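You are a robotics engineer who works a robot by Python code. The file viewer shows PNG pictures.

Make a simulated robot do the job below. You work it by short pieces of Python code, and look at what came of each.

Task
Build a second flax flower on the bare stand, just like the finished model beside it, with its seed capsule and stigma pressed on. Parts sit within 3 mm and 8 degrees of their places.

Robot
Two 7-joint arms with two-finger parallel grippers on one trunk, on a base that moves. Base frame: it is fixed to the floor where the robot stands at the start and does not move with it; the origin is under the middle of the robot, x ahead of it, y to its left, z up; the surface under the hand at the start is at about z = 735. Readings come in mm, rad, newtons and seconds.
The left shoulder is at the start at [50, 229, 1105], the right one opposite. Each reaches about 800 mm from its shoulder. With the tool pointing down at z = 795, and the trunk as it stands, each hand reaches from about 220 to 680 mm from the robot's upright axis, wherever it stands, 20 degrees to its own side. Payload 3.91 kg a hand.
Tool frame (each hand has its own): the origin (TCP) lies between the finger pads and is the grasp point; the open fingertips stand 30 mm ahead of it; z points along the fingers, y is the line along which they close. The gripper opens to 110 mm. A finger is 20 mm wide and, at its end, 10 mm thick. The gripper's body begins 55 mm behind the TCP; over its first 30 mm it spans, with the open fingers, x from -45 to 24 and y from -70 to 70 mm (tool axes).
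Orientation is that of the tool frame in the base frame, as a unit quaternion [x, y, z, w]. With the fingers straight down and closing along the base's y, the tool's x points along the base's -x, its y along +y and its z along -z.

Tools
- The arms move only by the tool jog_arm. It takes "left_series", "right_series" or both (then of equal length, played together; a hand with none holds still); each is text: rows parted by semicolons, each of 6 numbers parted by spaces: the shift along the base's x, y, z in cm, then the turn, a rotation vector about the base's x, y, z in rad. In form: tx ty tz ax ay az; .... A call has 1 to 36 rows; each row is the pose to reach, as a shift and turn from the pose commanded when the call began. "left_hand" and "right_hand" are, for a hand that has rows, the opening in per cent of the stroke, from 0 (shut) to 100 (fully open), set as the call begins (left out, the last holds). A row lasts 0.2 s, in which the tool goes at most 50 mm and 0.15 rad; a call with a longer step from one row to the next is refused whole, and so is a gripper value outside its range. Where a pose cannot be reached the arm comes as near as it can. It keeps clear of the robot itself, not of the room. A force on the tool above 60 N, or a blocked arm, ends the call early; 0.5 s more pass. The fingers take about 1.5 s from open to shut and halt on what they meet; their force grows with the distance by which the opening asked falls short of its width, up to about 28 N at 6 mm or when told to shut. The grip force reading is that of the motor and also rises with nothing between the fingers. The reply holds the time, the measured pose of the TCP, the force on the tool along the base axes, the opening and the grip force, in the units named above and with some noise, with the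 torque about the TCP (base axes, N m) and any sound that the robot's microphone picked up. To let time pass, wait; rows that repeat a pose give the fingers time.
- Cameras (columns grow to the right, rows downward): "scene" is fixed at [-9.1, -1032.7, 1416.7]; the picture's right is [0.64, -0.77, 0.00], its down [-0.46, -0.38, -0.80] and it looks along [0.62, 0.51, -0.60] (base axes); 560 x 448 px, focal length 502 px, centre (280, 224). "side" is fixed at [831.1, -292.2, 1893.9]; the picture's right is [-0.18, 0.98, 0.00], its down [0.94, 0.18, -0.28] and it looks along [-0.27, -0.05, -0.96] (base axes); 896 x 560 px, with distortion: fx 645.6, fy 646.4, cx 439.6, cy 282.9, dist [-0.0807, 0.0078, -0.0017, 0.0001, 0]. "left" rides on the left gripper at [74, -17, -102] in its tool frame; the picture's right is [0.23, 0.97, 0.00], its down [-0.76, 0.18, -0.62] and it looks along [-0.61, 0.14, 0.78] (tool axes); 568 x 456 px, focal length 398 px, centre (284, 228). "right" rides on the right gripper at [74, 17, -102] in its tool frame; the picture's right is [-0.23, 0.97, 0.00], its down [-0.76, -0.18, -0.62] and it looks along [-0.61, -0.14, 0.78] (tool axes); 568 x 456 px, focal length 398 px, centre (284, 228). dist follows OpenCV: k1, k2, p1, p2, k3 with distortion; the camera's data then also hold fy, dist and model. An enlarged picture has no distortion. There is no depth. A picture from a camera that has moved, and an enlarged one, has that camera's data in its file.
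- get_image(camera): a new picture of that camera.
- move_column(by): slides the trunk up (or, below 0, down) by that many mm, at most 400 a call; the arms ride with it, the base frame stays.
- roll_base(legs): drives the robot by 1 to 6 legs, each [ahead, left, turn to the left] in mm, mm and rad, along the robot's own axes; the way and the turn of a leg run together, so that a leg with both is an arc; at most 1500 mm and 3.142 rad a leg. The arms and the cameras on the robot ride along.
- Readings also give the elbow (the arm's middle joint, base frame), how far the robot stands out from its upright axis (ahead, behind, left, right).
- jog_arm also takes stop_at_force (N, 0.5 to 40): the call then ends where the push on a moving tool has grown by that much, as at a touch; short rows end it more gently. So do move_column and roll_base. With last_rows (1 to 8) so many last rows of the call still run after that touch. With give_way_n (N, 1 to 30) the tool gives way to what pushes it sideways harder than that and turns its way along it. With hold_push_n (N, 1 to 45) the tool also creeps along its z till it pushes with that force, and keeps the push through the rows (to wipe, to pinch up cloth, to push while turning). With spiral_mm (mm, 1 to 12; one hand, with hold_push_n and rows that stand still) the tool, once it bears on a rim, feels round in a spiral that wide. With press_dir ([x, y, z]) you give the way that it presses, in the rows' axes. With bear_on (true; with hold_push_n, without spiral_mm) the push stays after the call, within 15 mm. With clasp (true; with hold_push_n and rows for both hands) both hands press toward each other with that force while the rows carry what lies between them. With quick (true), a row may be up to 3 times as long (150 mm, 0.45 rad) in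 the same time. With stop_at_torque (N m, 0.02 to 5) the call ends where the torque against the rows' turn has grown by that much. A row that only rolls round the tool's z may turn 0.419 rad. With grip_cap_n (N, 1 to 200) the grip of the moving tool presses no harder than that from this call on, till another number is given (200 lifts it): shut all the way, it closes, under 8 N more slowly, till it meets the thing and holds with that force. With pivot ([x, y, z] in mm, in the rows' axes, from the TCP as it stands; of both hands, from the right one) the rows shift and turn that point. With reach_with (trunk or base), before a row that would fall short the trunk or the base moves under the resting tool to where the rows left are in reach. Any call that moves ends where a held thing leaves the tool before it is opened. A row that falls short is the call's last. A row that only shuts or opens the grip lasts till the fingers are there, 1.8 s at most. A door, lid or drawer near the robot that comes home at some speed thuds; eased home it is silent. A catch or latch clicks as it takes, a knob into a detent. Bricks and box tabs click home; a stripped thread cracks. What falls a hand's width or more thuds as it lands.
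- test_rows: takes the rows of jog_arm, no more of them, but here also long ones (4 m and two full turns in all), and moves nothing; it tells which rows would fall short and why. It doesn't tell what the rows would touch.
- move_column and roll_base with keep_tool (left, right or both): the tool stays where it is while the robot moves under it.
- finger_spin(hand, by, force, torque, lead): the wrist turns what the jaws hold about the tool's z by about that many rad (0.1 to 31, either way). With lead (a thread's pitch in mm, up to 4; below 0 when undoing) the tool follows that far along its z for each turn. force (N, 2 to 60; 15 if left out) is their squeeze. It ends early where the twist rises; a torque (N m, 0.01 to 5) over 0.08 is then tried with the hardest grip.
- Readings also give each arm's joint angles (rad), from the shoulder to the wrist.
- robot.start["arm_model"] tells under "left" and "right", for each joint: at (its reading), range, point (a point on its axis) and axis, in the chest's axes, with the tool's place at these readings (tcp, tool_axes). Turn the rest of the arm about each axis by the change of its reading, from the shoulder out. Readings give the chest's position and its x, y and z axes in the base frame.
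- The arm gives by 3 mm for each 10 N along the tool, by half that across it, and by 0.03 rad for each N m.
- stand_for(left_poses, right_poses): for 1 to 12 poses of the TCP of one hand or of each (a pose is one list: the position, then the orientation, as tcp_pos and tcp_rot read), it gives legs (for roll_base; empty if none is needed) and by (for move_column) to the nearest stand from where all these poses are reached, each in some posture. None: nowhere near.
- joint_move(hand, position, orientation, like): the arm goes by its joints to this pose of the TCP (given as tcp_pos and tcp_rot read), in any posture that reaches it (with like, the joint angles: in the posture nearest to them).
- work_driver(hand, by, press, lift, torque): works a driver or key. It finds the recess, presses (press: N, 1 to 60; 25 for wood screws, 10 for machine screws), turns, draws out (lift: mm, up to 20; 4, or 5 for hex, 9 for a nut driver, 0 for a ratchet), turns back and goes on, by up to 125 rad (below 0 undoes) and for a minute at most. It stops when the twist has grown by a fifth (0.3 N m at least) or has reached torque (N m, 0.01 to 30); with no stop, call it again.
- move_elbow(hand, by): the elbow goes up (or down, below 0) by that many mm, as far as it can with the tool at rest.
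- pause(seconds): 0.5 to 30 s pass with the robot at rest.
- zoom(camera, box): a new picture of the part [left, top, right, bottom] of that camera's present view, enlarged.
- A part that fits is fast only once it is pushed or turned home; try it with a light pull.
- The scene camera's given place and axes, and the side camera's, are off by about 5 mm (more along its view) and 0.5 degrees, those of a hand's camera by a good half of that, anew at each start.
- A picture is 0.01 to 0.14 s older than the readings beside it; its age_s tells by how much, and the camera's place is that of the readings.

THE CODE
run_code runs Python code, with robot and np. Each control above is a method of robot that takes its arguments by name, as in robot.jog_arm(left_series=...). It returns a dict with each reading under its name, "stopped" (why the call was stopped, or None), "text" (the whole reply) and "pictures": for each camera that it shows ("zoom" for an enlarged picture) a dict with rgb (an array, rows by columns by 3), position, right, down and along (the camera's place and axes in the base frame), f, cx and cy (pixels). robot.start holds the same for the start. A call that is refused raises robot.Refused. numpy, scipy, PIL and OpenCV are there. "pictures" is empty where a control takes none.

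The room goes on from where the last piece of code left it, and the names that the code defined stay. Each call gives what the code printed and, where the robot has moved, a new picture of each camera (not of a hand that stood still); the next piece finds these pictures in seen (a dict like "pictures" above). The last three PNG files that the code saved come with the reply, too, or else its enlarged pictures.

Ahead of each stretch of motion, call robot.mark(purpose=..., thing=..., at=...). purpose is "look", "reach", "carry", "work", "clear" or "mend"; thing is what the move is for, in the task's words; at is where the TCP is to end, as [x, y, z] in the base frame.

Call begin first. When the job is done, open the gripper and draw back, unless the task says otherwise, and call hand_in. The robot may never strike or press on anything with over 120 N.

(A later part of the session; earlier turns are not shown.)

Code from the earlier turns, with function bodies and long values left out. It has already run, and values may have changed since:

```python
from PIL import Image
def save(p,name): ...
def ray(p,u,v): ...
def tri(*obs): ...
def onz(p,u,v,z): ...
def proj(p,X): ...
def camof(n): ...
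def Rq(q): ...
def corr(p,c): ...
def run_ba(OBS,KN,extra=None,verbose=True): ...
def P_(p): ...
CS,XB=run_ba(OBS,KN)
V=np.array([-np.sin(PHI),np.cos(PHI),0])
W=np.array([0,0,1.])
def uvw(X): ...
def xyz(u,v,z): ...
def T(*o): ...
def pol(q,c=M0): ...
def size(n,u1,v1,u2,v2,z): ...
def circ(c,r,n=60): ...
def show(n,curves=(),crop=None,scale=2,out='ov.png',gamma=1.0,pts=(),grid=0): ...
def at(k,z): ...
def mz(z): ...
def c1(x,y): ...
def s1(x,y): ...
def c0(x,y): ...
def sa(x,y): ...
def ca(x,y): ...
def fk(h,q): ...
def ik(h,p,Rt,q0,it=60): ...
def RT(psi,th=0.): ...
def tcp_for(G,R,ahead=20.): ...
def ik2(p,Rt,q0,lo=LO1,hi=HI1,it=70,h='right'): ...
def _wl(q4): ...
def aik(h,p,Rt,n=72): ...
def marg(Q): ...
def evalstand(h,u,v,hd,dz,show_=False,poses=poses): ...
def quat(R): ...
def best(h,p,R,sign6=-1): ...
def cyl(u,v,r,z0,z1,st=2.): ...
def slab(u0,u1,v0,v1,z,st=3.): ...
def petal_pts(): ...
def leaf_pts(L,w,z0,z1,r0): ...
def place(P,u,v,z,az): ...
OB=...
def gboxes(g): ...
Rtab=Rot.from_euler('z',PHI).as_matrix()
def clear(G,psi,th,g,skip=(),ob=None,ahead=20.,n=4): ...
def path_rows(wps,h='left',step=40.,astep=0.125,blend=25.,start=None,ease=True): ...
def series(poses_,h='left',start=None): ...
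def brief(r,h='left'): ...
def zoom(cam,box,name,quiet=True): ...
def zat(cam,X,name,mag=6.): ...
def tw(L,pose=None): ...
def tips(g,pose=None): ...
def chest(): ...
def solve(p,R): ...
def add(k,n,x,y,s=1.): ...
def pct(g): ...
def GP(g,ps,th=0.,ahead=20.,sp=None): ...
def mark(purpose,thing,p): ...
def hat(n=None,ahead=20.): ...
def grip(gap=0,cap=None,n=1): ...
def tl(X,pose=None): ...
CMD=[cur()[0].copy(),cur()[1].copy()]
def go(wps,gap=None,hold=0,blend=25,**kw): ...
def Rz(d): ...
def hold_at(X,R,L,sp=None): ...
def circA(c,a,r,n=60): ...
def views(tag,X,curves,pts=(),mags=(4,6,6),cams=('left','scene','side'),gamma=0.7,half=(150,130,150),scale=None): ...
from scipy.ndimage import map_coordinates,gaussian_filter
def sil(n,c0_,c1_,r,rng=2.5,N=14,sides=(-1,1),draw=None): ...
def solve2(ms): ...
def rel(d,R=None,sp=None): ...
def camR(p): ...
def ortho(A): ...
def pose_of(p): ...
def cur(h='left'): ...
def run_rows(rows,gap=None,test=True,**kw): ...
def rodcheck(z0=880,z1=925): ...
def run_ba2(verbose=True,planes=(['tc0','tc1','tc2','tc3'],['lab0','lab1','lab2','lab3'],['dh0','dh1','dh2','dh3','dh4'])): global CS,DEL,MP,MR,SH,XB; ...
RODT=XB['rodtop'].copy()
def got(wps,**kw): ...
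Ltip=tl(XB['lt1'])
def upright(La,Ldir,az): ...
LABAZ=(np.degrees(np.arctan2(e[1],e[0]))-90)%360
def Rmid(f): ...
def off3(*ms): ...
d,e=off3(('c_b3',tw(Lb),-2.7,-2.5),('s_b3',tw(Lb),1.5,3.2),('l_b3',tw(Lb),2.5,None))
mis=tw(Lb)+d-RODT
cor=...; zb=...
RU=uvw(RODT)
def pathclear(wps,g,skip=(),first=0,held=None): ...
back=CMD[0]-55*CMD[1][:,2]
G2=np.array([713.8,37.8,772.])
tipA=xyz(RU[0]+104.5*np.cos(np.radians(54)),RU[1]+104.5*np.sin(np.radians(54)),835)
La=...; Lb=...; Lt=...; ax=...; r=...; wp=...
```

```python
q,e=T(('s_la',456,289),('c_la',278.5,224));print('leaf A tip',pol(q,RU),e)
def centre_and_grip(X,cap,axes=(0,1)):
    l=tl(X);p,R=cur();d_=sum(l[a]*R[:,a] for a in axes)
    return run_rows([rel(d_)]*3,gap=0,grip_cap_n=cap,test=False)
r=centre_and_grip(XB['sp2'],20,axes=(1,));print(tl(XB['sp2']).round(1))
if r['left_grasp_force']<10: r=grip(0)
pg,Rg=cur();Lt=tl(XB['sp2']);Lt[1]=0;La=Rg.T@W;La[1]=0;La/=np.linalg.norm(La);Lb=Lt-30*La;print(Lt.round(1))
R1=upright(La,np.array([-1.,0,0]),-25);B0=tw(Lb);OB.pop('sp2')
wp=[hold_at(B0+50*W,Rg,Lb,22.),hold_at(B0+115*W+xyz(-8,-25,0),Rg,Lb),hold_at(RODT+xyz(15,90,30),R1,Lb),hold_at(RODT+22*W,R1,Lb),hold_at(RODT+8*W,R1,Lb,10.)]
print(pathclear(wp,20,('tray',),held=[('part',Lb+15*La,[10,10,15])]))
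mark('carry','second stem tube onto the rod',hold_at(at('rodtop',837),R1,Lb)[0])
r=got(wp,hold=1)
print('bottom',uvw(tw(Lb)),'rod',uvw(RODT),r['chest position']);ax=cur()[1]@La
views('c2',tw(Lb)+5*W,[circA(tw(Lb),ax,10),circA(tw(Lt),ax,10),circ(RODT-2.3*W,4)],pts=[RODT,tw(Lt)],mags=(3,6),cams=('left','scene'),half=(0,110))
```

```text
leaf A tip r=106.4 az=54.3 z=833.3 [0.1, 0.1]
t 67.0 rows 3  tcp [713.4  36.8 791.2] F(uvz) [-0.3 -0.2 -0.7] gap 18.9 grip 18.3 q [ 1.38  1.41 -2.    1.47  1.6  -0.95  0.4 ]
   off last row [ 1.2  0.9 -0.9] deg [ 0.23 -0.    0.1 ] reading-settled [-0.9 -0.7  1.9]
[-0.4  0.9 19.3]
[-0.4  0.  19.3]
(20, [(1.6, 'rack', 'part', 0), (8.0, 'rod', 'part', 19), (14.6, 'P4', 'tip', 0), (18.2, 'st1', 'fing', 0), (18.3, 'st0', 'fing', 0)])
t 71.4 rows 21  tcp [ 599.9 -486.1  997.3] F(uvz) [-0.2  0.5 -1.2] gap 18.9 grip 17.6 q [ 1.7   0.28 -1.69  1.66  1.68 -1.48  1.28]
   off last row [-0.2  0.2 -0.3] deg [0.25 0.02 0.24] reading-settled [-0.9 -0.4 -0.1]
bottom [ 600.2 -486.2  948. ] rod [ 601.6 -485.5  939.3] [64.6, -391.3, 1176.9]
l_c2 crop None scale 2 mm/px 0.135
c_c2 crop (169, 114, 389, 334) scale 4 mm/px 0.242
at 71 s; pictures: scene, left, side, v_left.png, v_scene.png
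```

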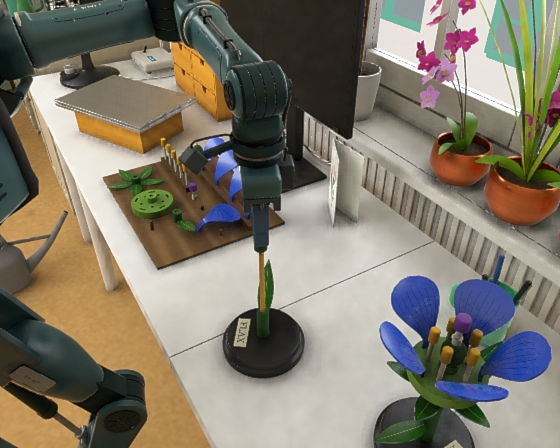

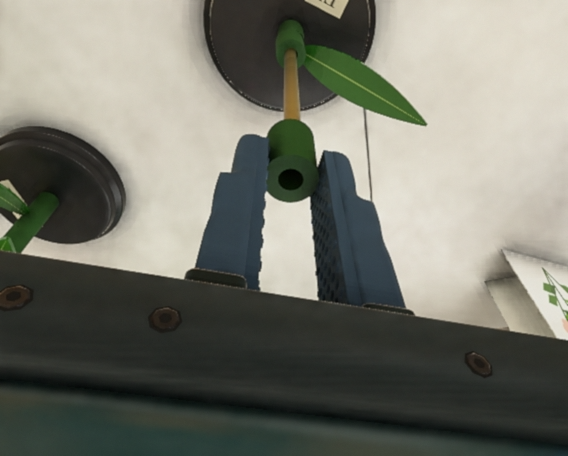

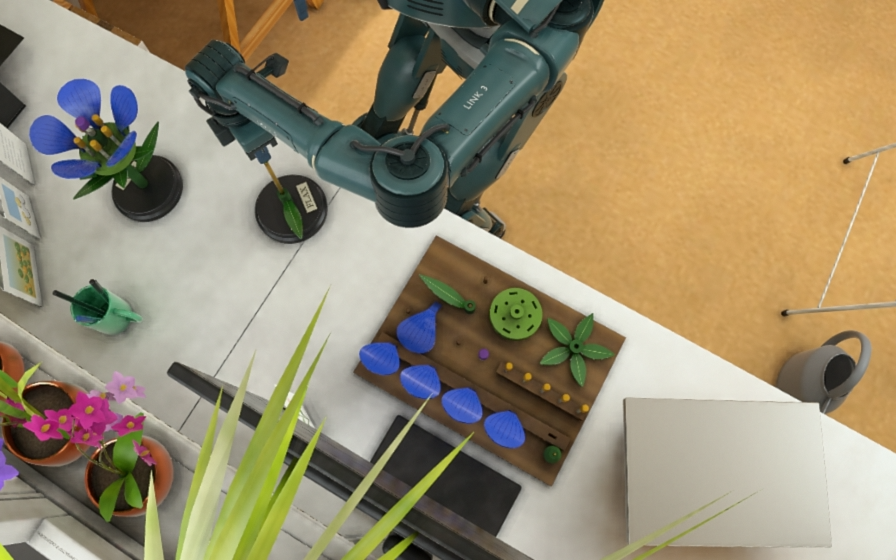

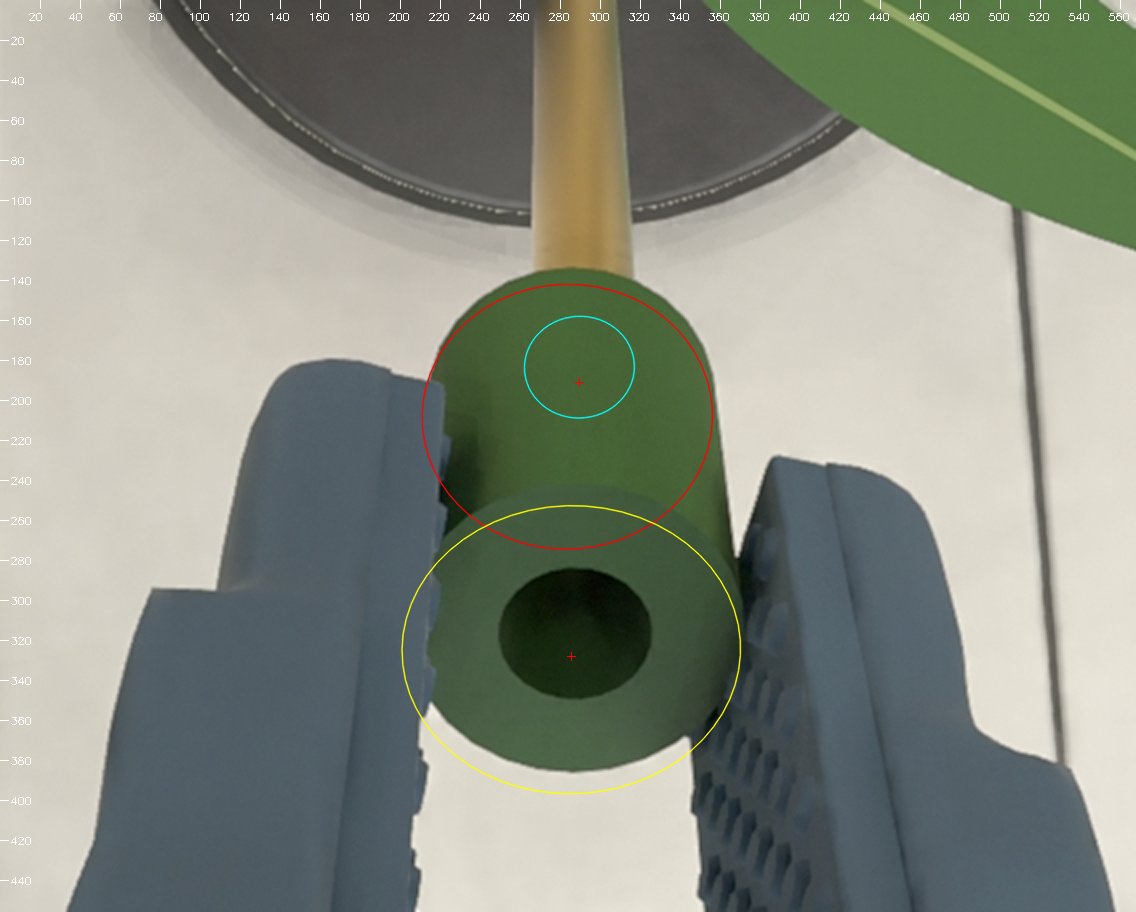

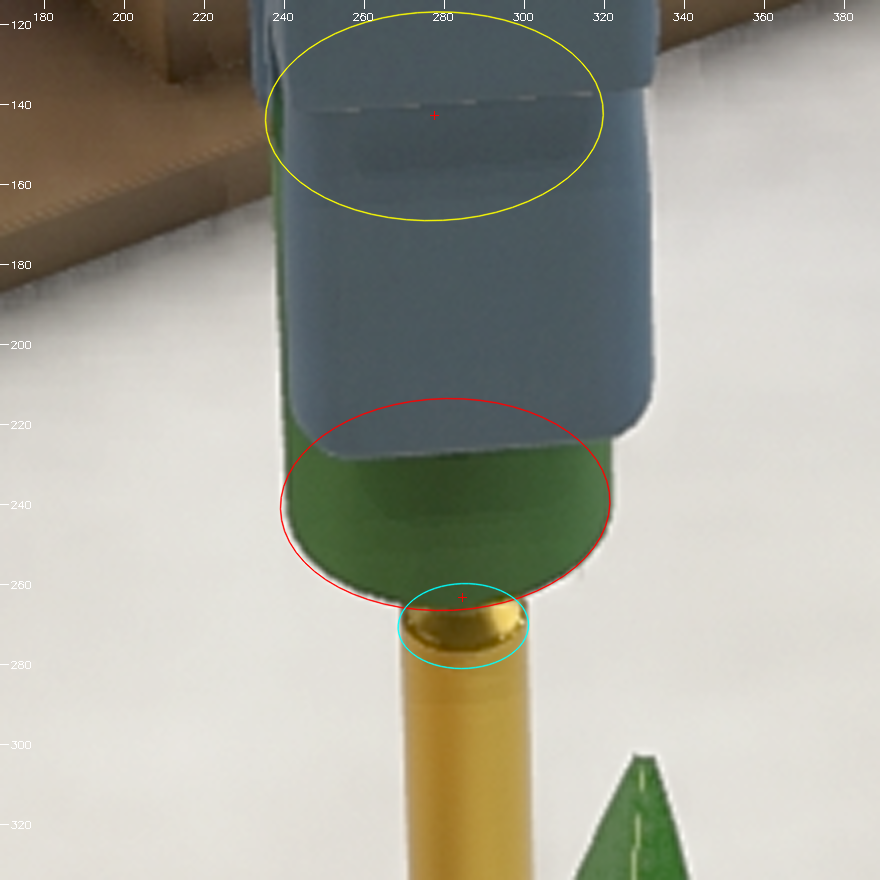

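```python
def rodmis(tag,Lb,La,rp,hl=(1,8),hc=(0.5,3),rl=(16,30),rc=(5,15),rng=2.8):
    ax=cur()[1]@La;ms=[]
    for n,(h0,h1),(r0,r1) in (('l_'+tag,hl,rl),('c_'+tag,hc,rc)):
        a=sil(n,tw(Lb)+h0*ax,tw(Lb)+h1*ax,rp,rng=rng);b=sil(n,RODT-r0*W,RODT-r1*W,4,rng=2)
        print(n,'part',round(a[1],2),a[2],'rod',round(b[1],2),b[2]);ms.append((a[0],a[1]-b[1]))
    d,e=solve2(ms);mis=tw(Lb)+d-RODT;print('offset',uvw(d),'misalignment',uvw(mis));return d,mis
d,mis=rodmis('c2',Lb,La,10,hl=(0,3),rl=(20,40))
if np.hypot(*mis[:2])<3:
    cor=-np.r_[mis[:2],0];zt_=cur()[0][2]
    r=go([rel(cor-4*W,sp=3.),rel(cor-15*W,sp=2.),rel(cor-38*W,sp=5.)],blend=10,stop_at_force=4)
    print('bottom',uvw(tw(Lb)+d))
    if r and not r['stopped']:
        m=tw(Lb)+d-RODT;cor=-np.r_[m[:2],0]*0.5;zt_=cur()[0][2]
        r=go([rel(cor-8*W,sp=5.),rel(cor+(893-zt_)*W,sp=10.),rel(cor+(887.5-zt_)*W,sp=2)],blend=10,stop_at_force=6,give_way_n=2)
        print('bottom',uvw(tw(Lb)+d))
    zat('scene',tw([0,0,-10]),'c_c3',3.5);show('c_c3',[circ(RODT,4),circ(at('rodtop',816),10)],scale=2,gamma=0.7,out='ov1.png')
```

```text
l_c2 part 0.98 {-1: 1.52, 1: 0.44} rod 0.48 {-1: 0.4, 1: 0.56}
c_c2 part 0.26 {-1: 0.32, 1: 0.2} rod 0.04 {-1: 0.12, 1: -0.04}
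offset [0.5 0.4 0. ] misalignment [-0.9 -0.3  8.6]
t 74.3 rows 12  tcp [ 602.8 -486.5  960.1] F(uvz) [-0.4  0.3  0. ] gap 18.0 grip 15.8 q [ 1.63  0.28 -1.72  1.65  1.61 -1.43  1.28]
   off last row [ 1.8 -0.5  0.5] deg [0.22 0.02 0.31] reading-settled [-0.6 -0.9 -0.6]
bottom [ 603.6 -486.2  910.8]
t 77.9 rows 11  tcp [ 602.5 -486.9  886.9] F(uvz) [-0.2  0.9 -0.2] gap 18.0 grip 15.8 q [ 1.5   0.26 -1.8   1.6   1.49 -1.33  1.27]
   off last row [ 2.5 -1.3 -0.1] deg [ 0.27 -0.06  0.24] reading-settled [-1.5 -1.2  0.9]
bottom [ 603.4 -486.6  837.6]
at 78 s; pictures: scene, left, side, ov1.png
```

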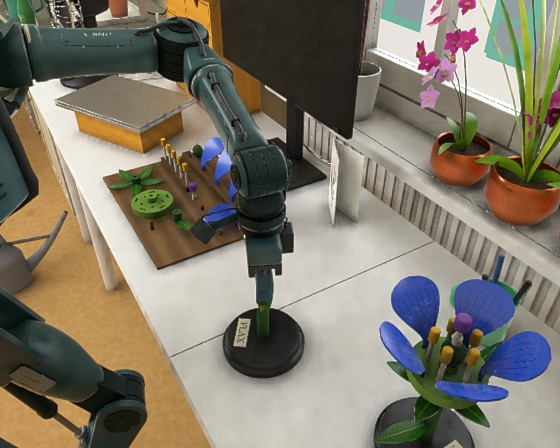

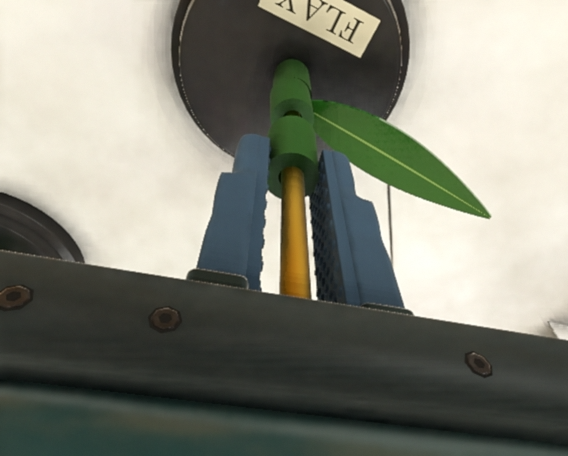

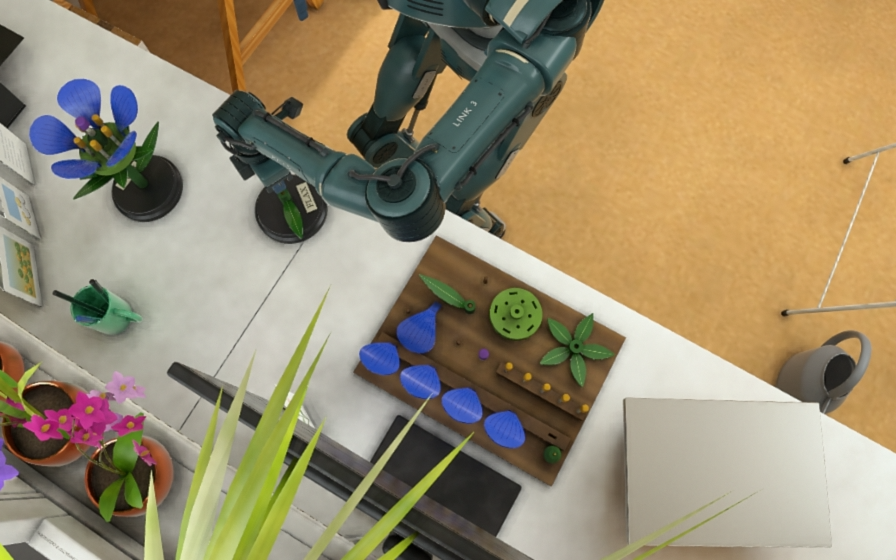

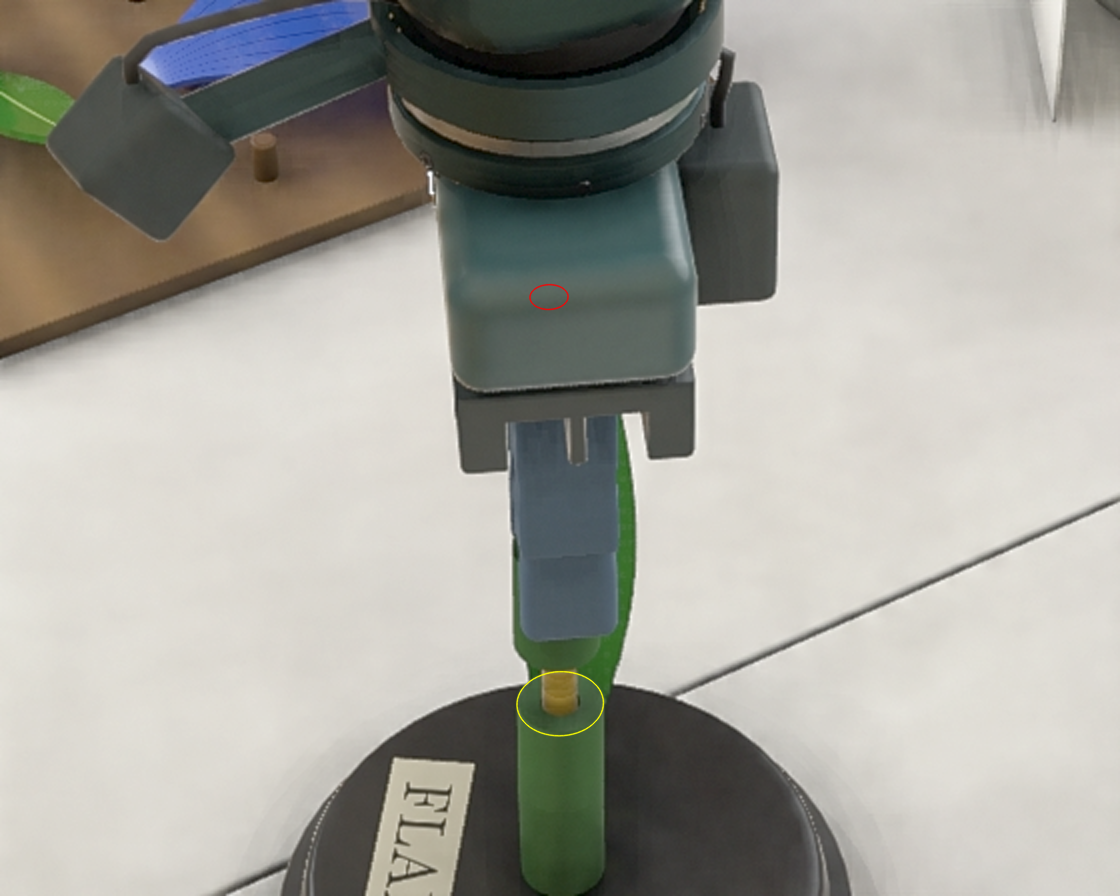

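```python
OB['stem']=cyl(RU[0],RU[1],10,760,846)
GB=np.array([606.2,-90.6,767.])
wp=[rel(100*W,sp=30.),GP((606,-400,965),-20,0),GP(GB+[0,-20,75],0,0),GP(GB+[0,0,25],0,0,sp=20.)]
print(pathclear(wp,28,('tray',)),clear(GB,0,0,28,('lf2',)))
mark('clear','second stem tube',CMD[0]+100*W)
r=grip(28)
mark('reach','upper leaf',GP(GB,0,0)[0])
r=got(wp,hold=1)
if r:
    views('d0',XB['lf2'],[circ(XB['lf2'],10),circ(at('lf2',742),10)]+tips(29.6),pts=[XB['lf2'],XB['lt2']],mags=(2,),cams=('left',),half=(0,))
    zat('scene',at('rodtop',830),'c_st',6);show('c_st',[circ(RODT+(z-RODT[2])*W,10) for z in (790,816,846)],pts=[tipA],scale=2,gamma=0.6,out='ov2.png')
    print(tl(XB['lf2']).round(1))
```

```text
(18, [(9.1, 'rod', 'fbase', 0), (14.6, 'lf2', 'tip', 17), (22.5, 'stem', 'tip', 0), (22.7, 'disc', 'tip', 17), (26.5, 'bl2', 'tip', 17)]) [(3.4, 'bl2', 'tip'), (10.3, 'disc', 'tip'), (15.2, 'tray', 'tip'), (28.5, 'P0', 'tip')]
t 78.5 stopped None tcp [ 601.  -488.1  887.6] F [0.5, 0.5, 0.4] gap 27.8 grip 0.0 q [ 1.5   0.26 -1.8   1.6   1.49 -1.33  1.27]
t 82.5 rows 19  tcp [605.2 -88.3 811.4] F(uvz) [-0.4  0.9 -0.8] gap 27.8 grip 0.0 q [ 1.28  1.47 -1.92  2.07  1.21 -1.03  1.05]
   off last row [-1.1  2.3 -0.8] deg [-0.38  0.21 -0.25] reading-settled [-1.1 -2.4  1.2]
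l_d0 crop None scale 2 mm/px 0.201
[-1.2 -2.7 43.3]
at 82 s; pictures: scene, left, side, v_left.png, ov2.png
```

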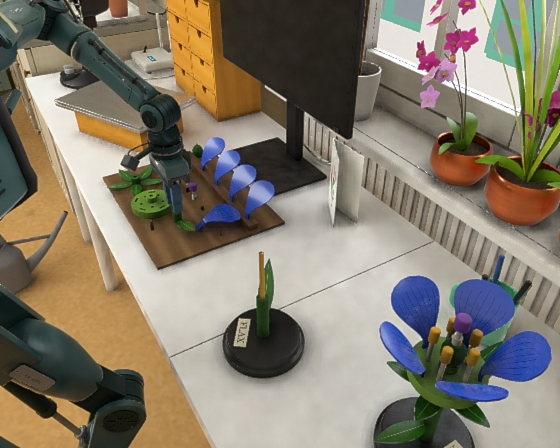

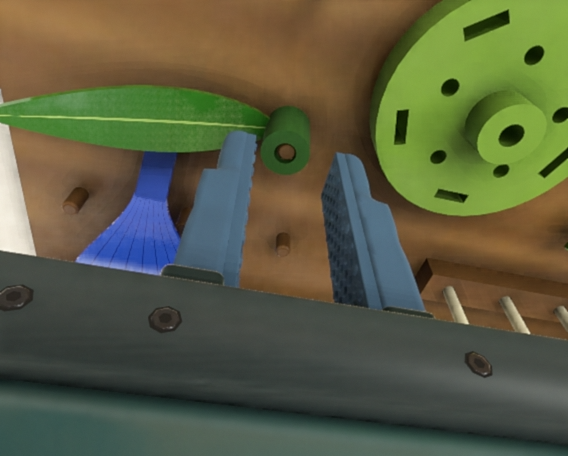

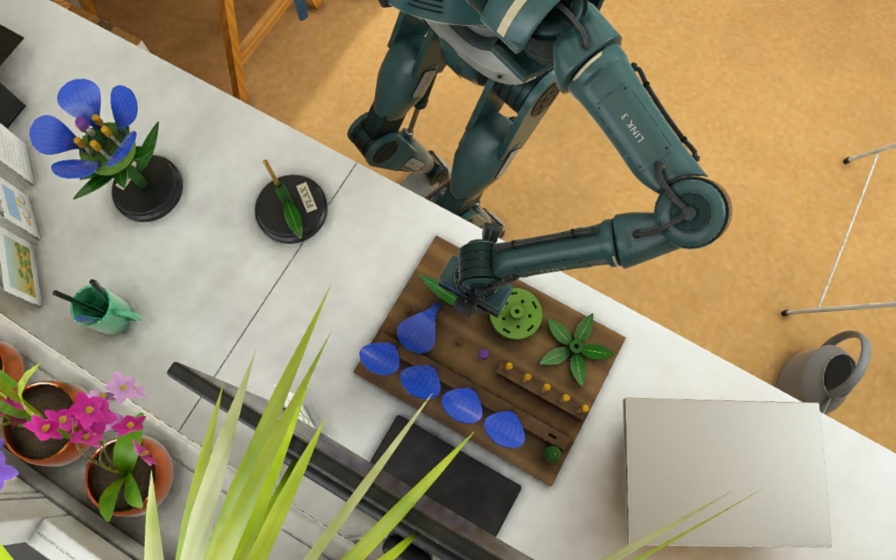

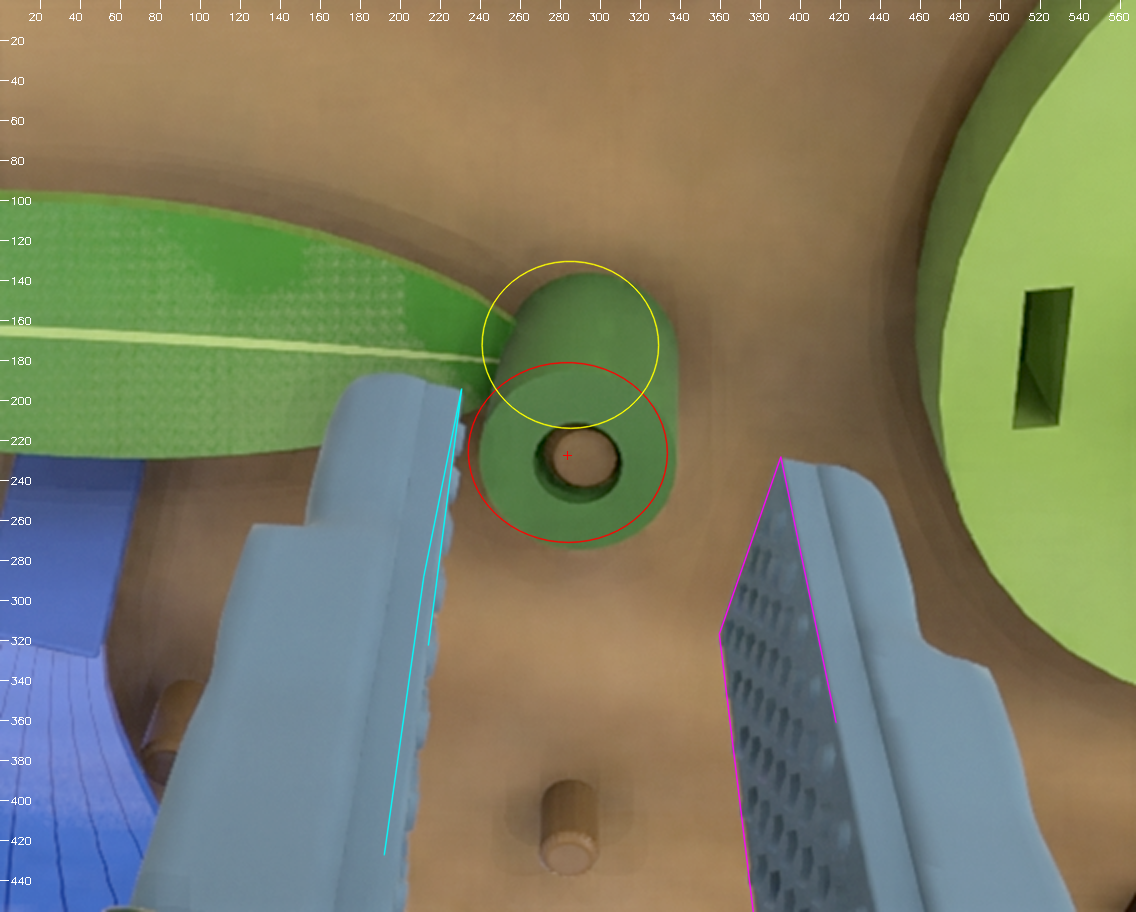

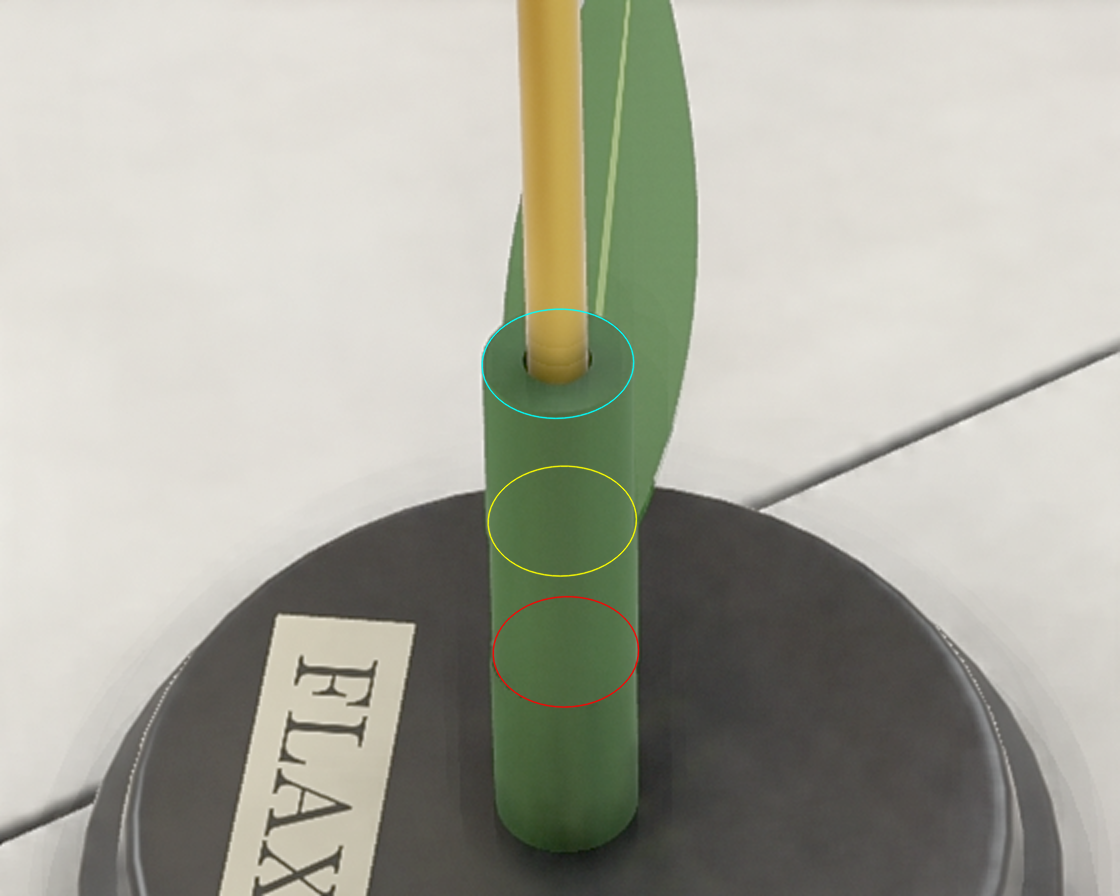

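```python
def ray_z(n,u,v,z):
    o,d_=ray(P_(n),u,v);return o+d_*(z-o[2])/d_[2]
H=ray_z('l_d0',288.5,231,768.1);bias=H-XB['lf2'];print('seen - mapped',uvw(bias))
tgt=GP(GB,0,0);r=got([(tgt[0]+bias,tgt[1],10.)],blend=15,hold=1)
def findhole(n,X,r_,dark=True):
    """centre of a dark round hole near the world point X (horizontal), by its outline"""
    p=P_(n);im=gaussian_filter(np.asarray(p['rgb'],float).sum(2),1.0);t=np.linspace(0,2*np.pi,48,endpoint=False);c=np.c_[np.cos(t),np.sin(t),0*t]
    def sc(dx,dy):
        C=X+[dx,dy,0];a=proj(p,C+c*(r_+0.35))-0.5;b=proj(p,C+c*(r_-0.35))-0.5
        v=map_coordinates(im,[a[:,1],a[:,0]],order=1,mode='nearest')-map_coordinates(im,[b[:,1],b[:,0]],order=1,mode='nearest')
        return np.mean(np.sign(v)*np.sqrt(np.abs(v)))
    g=np.arange(-3.2,3.21,0.2);S_=np.array([[sc(a,b) for b in g] for a in g]);i,j=np.unravel_index(S_.argmax(),S_.shape)
    g2=np.arange(-0.2,0.21,0.05);S2=np.array([[sc(g[i]+a,g[j]+b) for b in g2] for a in g2]);k,l=np.unravel_index(S2.argmax(),S2.shape)
    return X+[g[i]+g2[k],g[j]+g2[l],0],round(float(S2.max()),1)
print('check',uvw(findhole('l_d0',XB['lf2'],4.55)[0]-H))
zat('left',XB['lf2'],'l_d1',3);H,s=findhole('l_d1',XB['lf2'],4.55);print('hub in tool',tl(H).round(1),s)
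r=centre_and_grip(H+xyz(0,0.6,0),22,axes=(1,)) if abs(tl(H)[1]+0.6)>0.8 else grip(0,cap=22)
views('d2',XB['lf2'],[circ(XB['lf2'],10),circ(at('lf2',742),10)],pts=[XB['lf2'],XB['lt2']],mags=(1.6,6),cams=('left','scene'),half=(0,150))
```

```text
seen - mapped [0.4 1.  0. ]
t 83.5 rows 5  tcp [606.5 -90.  787.3] F(uvz) [0.4 0.4 0.8] gap 27.8 grip 0.2 q [ 1.23  1.42 -1.94  2.02  1.16 -0.98  1.09]
   off last row [-1.2  1.9 -0.5] deg [-0.25  0.02 -0.4 ] reading-settled [-0.6 -0.8 -0.4]
check [ 0.2  0.2 -0. ]
hub in tool [-0.5 -0.8 19.3] 10.6
t 84.3 stopped None tcp [605.9 -90.8 787. ] F [0.9, -0.2, 0.4] gap 19.1 grip 19.4 q [ 1.23  1.42 -1.94  2.02  1.16 -0.98  1.09]
l_d2 crop None scale 2 mm/px 0.221
c_d2 crop (130, 74, 430, 374) scale 3 mm/px 0.369
at 84 s; pictures: scene, left, side, v_left.png, v_scene.png
```

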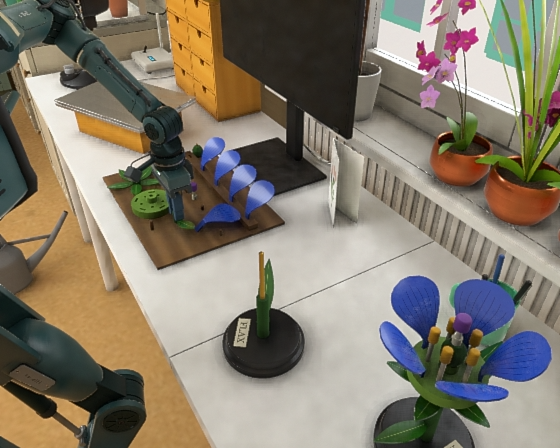

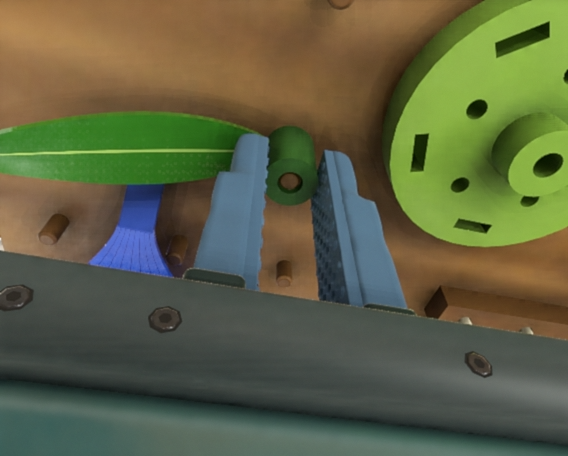

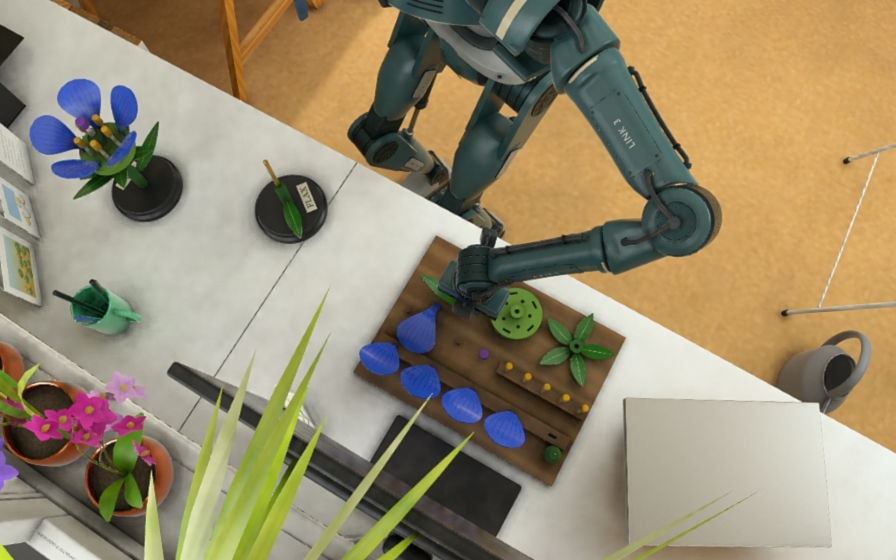

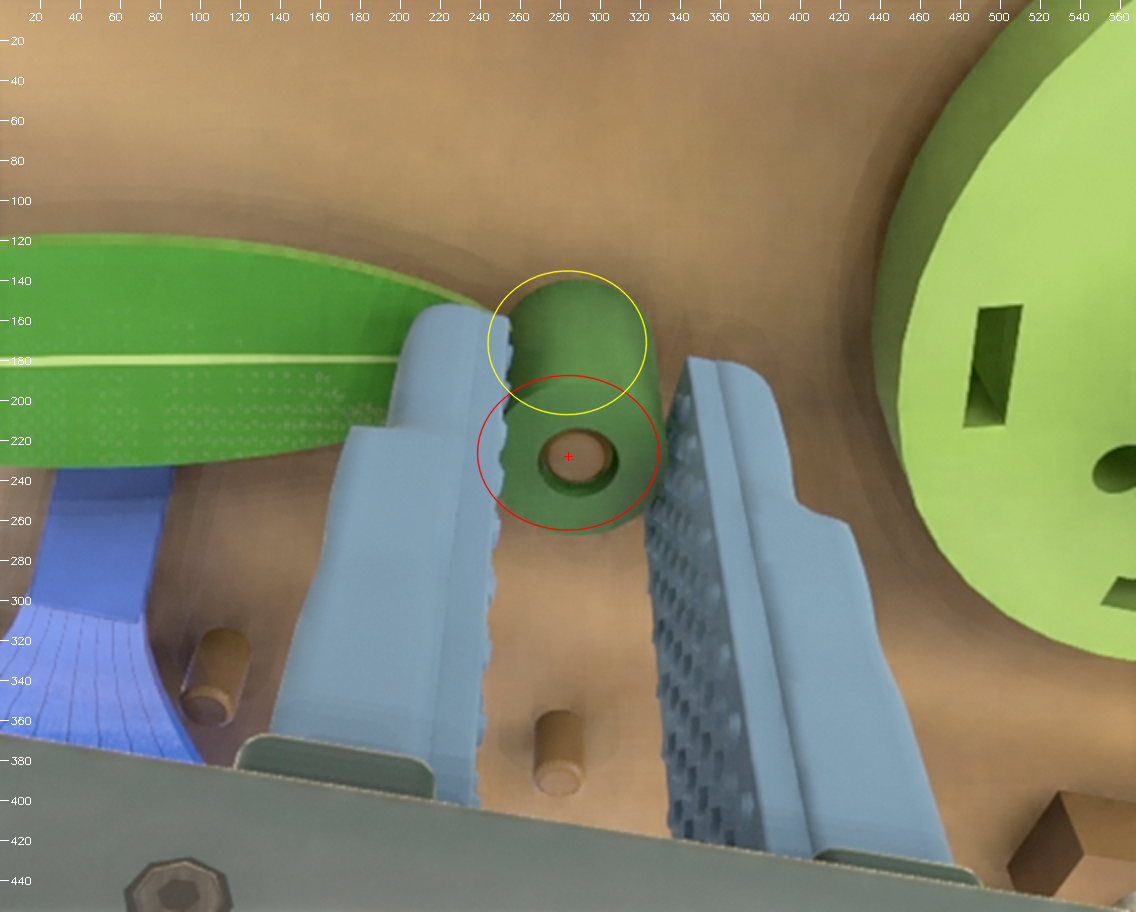

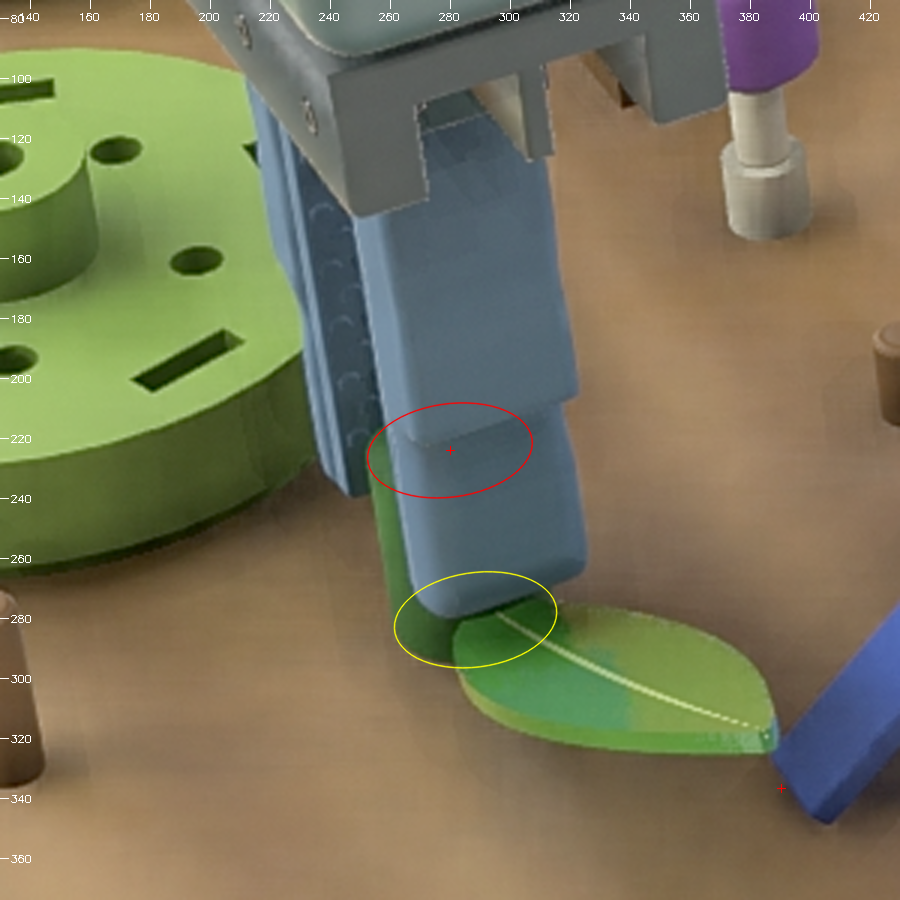

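```python
tipB=ray_z('c_d2',130+768/3,74+733/3,790.4);print('tip',pol(uvw(tipB),uvw(XB['lf2'])+[0,0.9,0]))
pg,Rg=cur();H,s=findhole('l_d2',XB['lf2'],4.55);Lt=tl(H);print(Lt.round(1),s);Lt[1]=0
La=Rg.T@W;La[1]=0;La/=np.linalg.norm(La);Lb=Lt-26*La;Ltip=Lt+Rg.T@(tipB-(XB['lf2']+0.9*V))
R1=upright(La,Ltip-Lt,LABAZ+90);B0=tw(Lb)
for k in ('lf2','bl2'): OB.pop(k)
wp=[hold_at(B0+36*W,Rg,Lb,15.),hold_at(B0+130*W+xyz(0,-50,0),Rg,Lb),hold_at(RODT+xyz(5,160,28),R1,Lb),hold_at(RODT+22*W,R1,Lb),hold_at(RODT+8*W,R1,Lb,10.)]
print(pathclear(wp,20,('tray',),held=[('part',Lb+13*La+[0,-47,-10],[14,58,24])]))
mark('carry','upper leaf onto the rod',hold_at(at('rodtop',846),R1,Lb)[0])
r=got(wp,hold=1)
print('bottom',uvw(tw(Lb)),'rod',uvw(RODT),r['chest position']);ax=cur()[1]@La
views('d3',tw(Lb)+5*W,[circA(tw(Lb),ax,10),circA(tw(Lt),ax,10),circ(RODT-2.3*W,4),circ(RODT+(846-RODT[2])*W,10)]+tips(20.7),pts=[RODT,tw(Lt),tw(Ltip)],mags=(2.2,6,6),half=(0,150,110))
```

```text
tip r=102.0 az=-89.6 z=790.4
[-0.3 -0.  19.4] 8.3
(17, [(4.4, 'P0', 'part', 0), (7.0, 'rod', 'part', 16), (15.4, 'disc', 'tip', 0), (40.3, 'pegs', 'part', 0), (59.1, 'stig', 'fing', 0)])
t 88.0 rows 18  tcp [ 601.8 -486.9  992.8] F(uvz) [-0.4  0.2  0.4] gap 19.1 grip 19.4 q [ 1.58  0.29 -1.59  1.65  1.58 -1.55  1.08]
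   off last row [-0.9  0.3 -0.4] deg [0.01 0.34 0.05] reading-settled [-1.1 -0.4  0.1]
bottom [ 601.8 -486.9  947.4] rod [ 601.6 -485.5  939.3] [65.3, -391.2, 1186.8]
l_d3 crop None scale 2 mm/px 0.180
c_d3 crop (129, 74, 429, 374) scale 3 mm/px 0.242
s_d3 crop (342, 172, 562, 392) scale 4 mm/px 0.275
at 88 s; pictures: scene, left, side, v_left.png, v_scene.png, v_side.png
```

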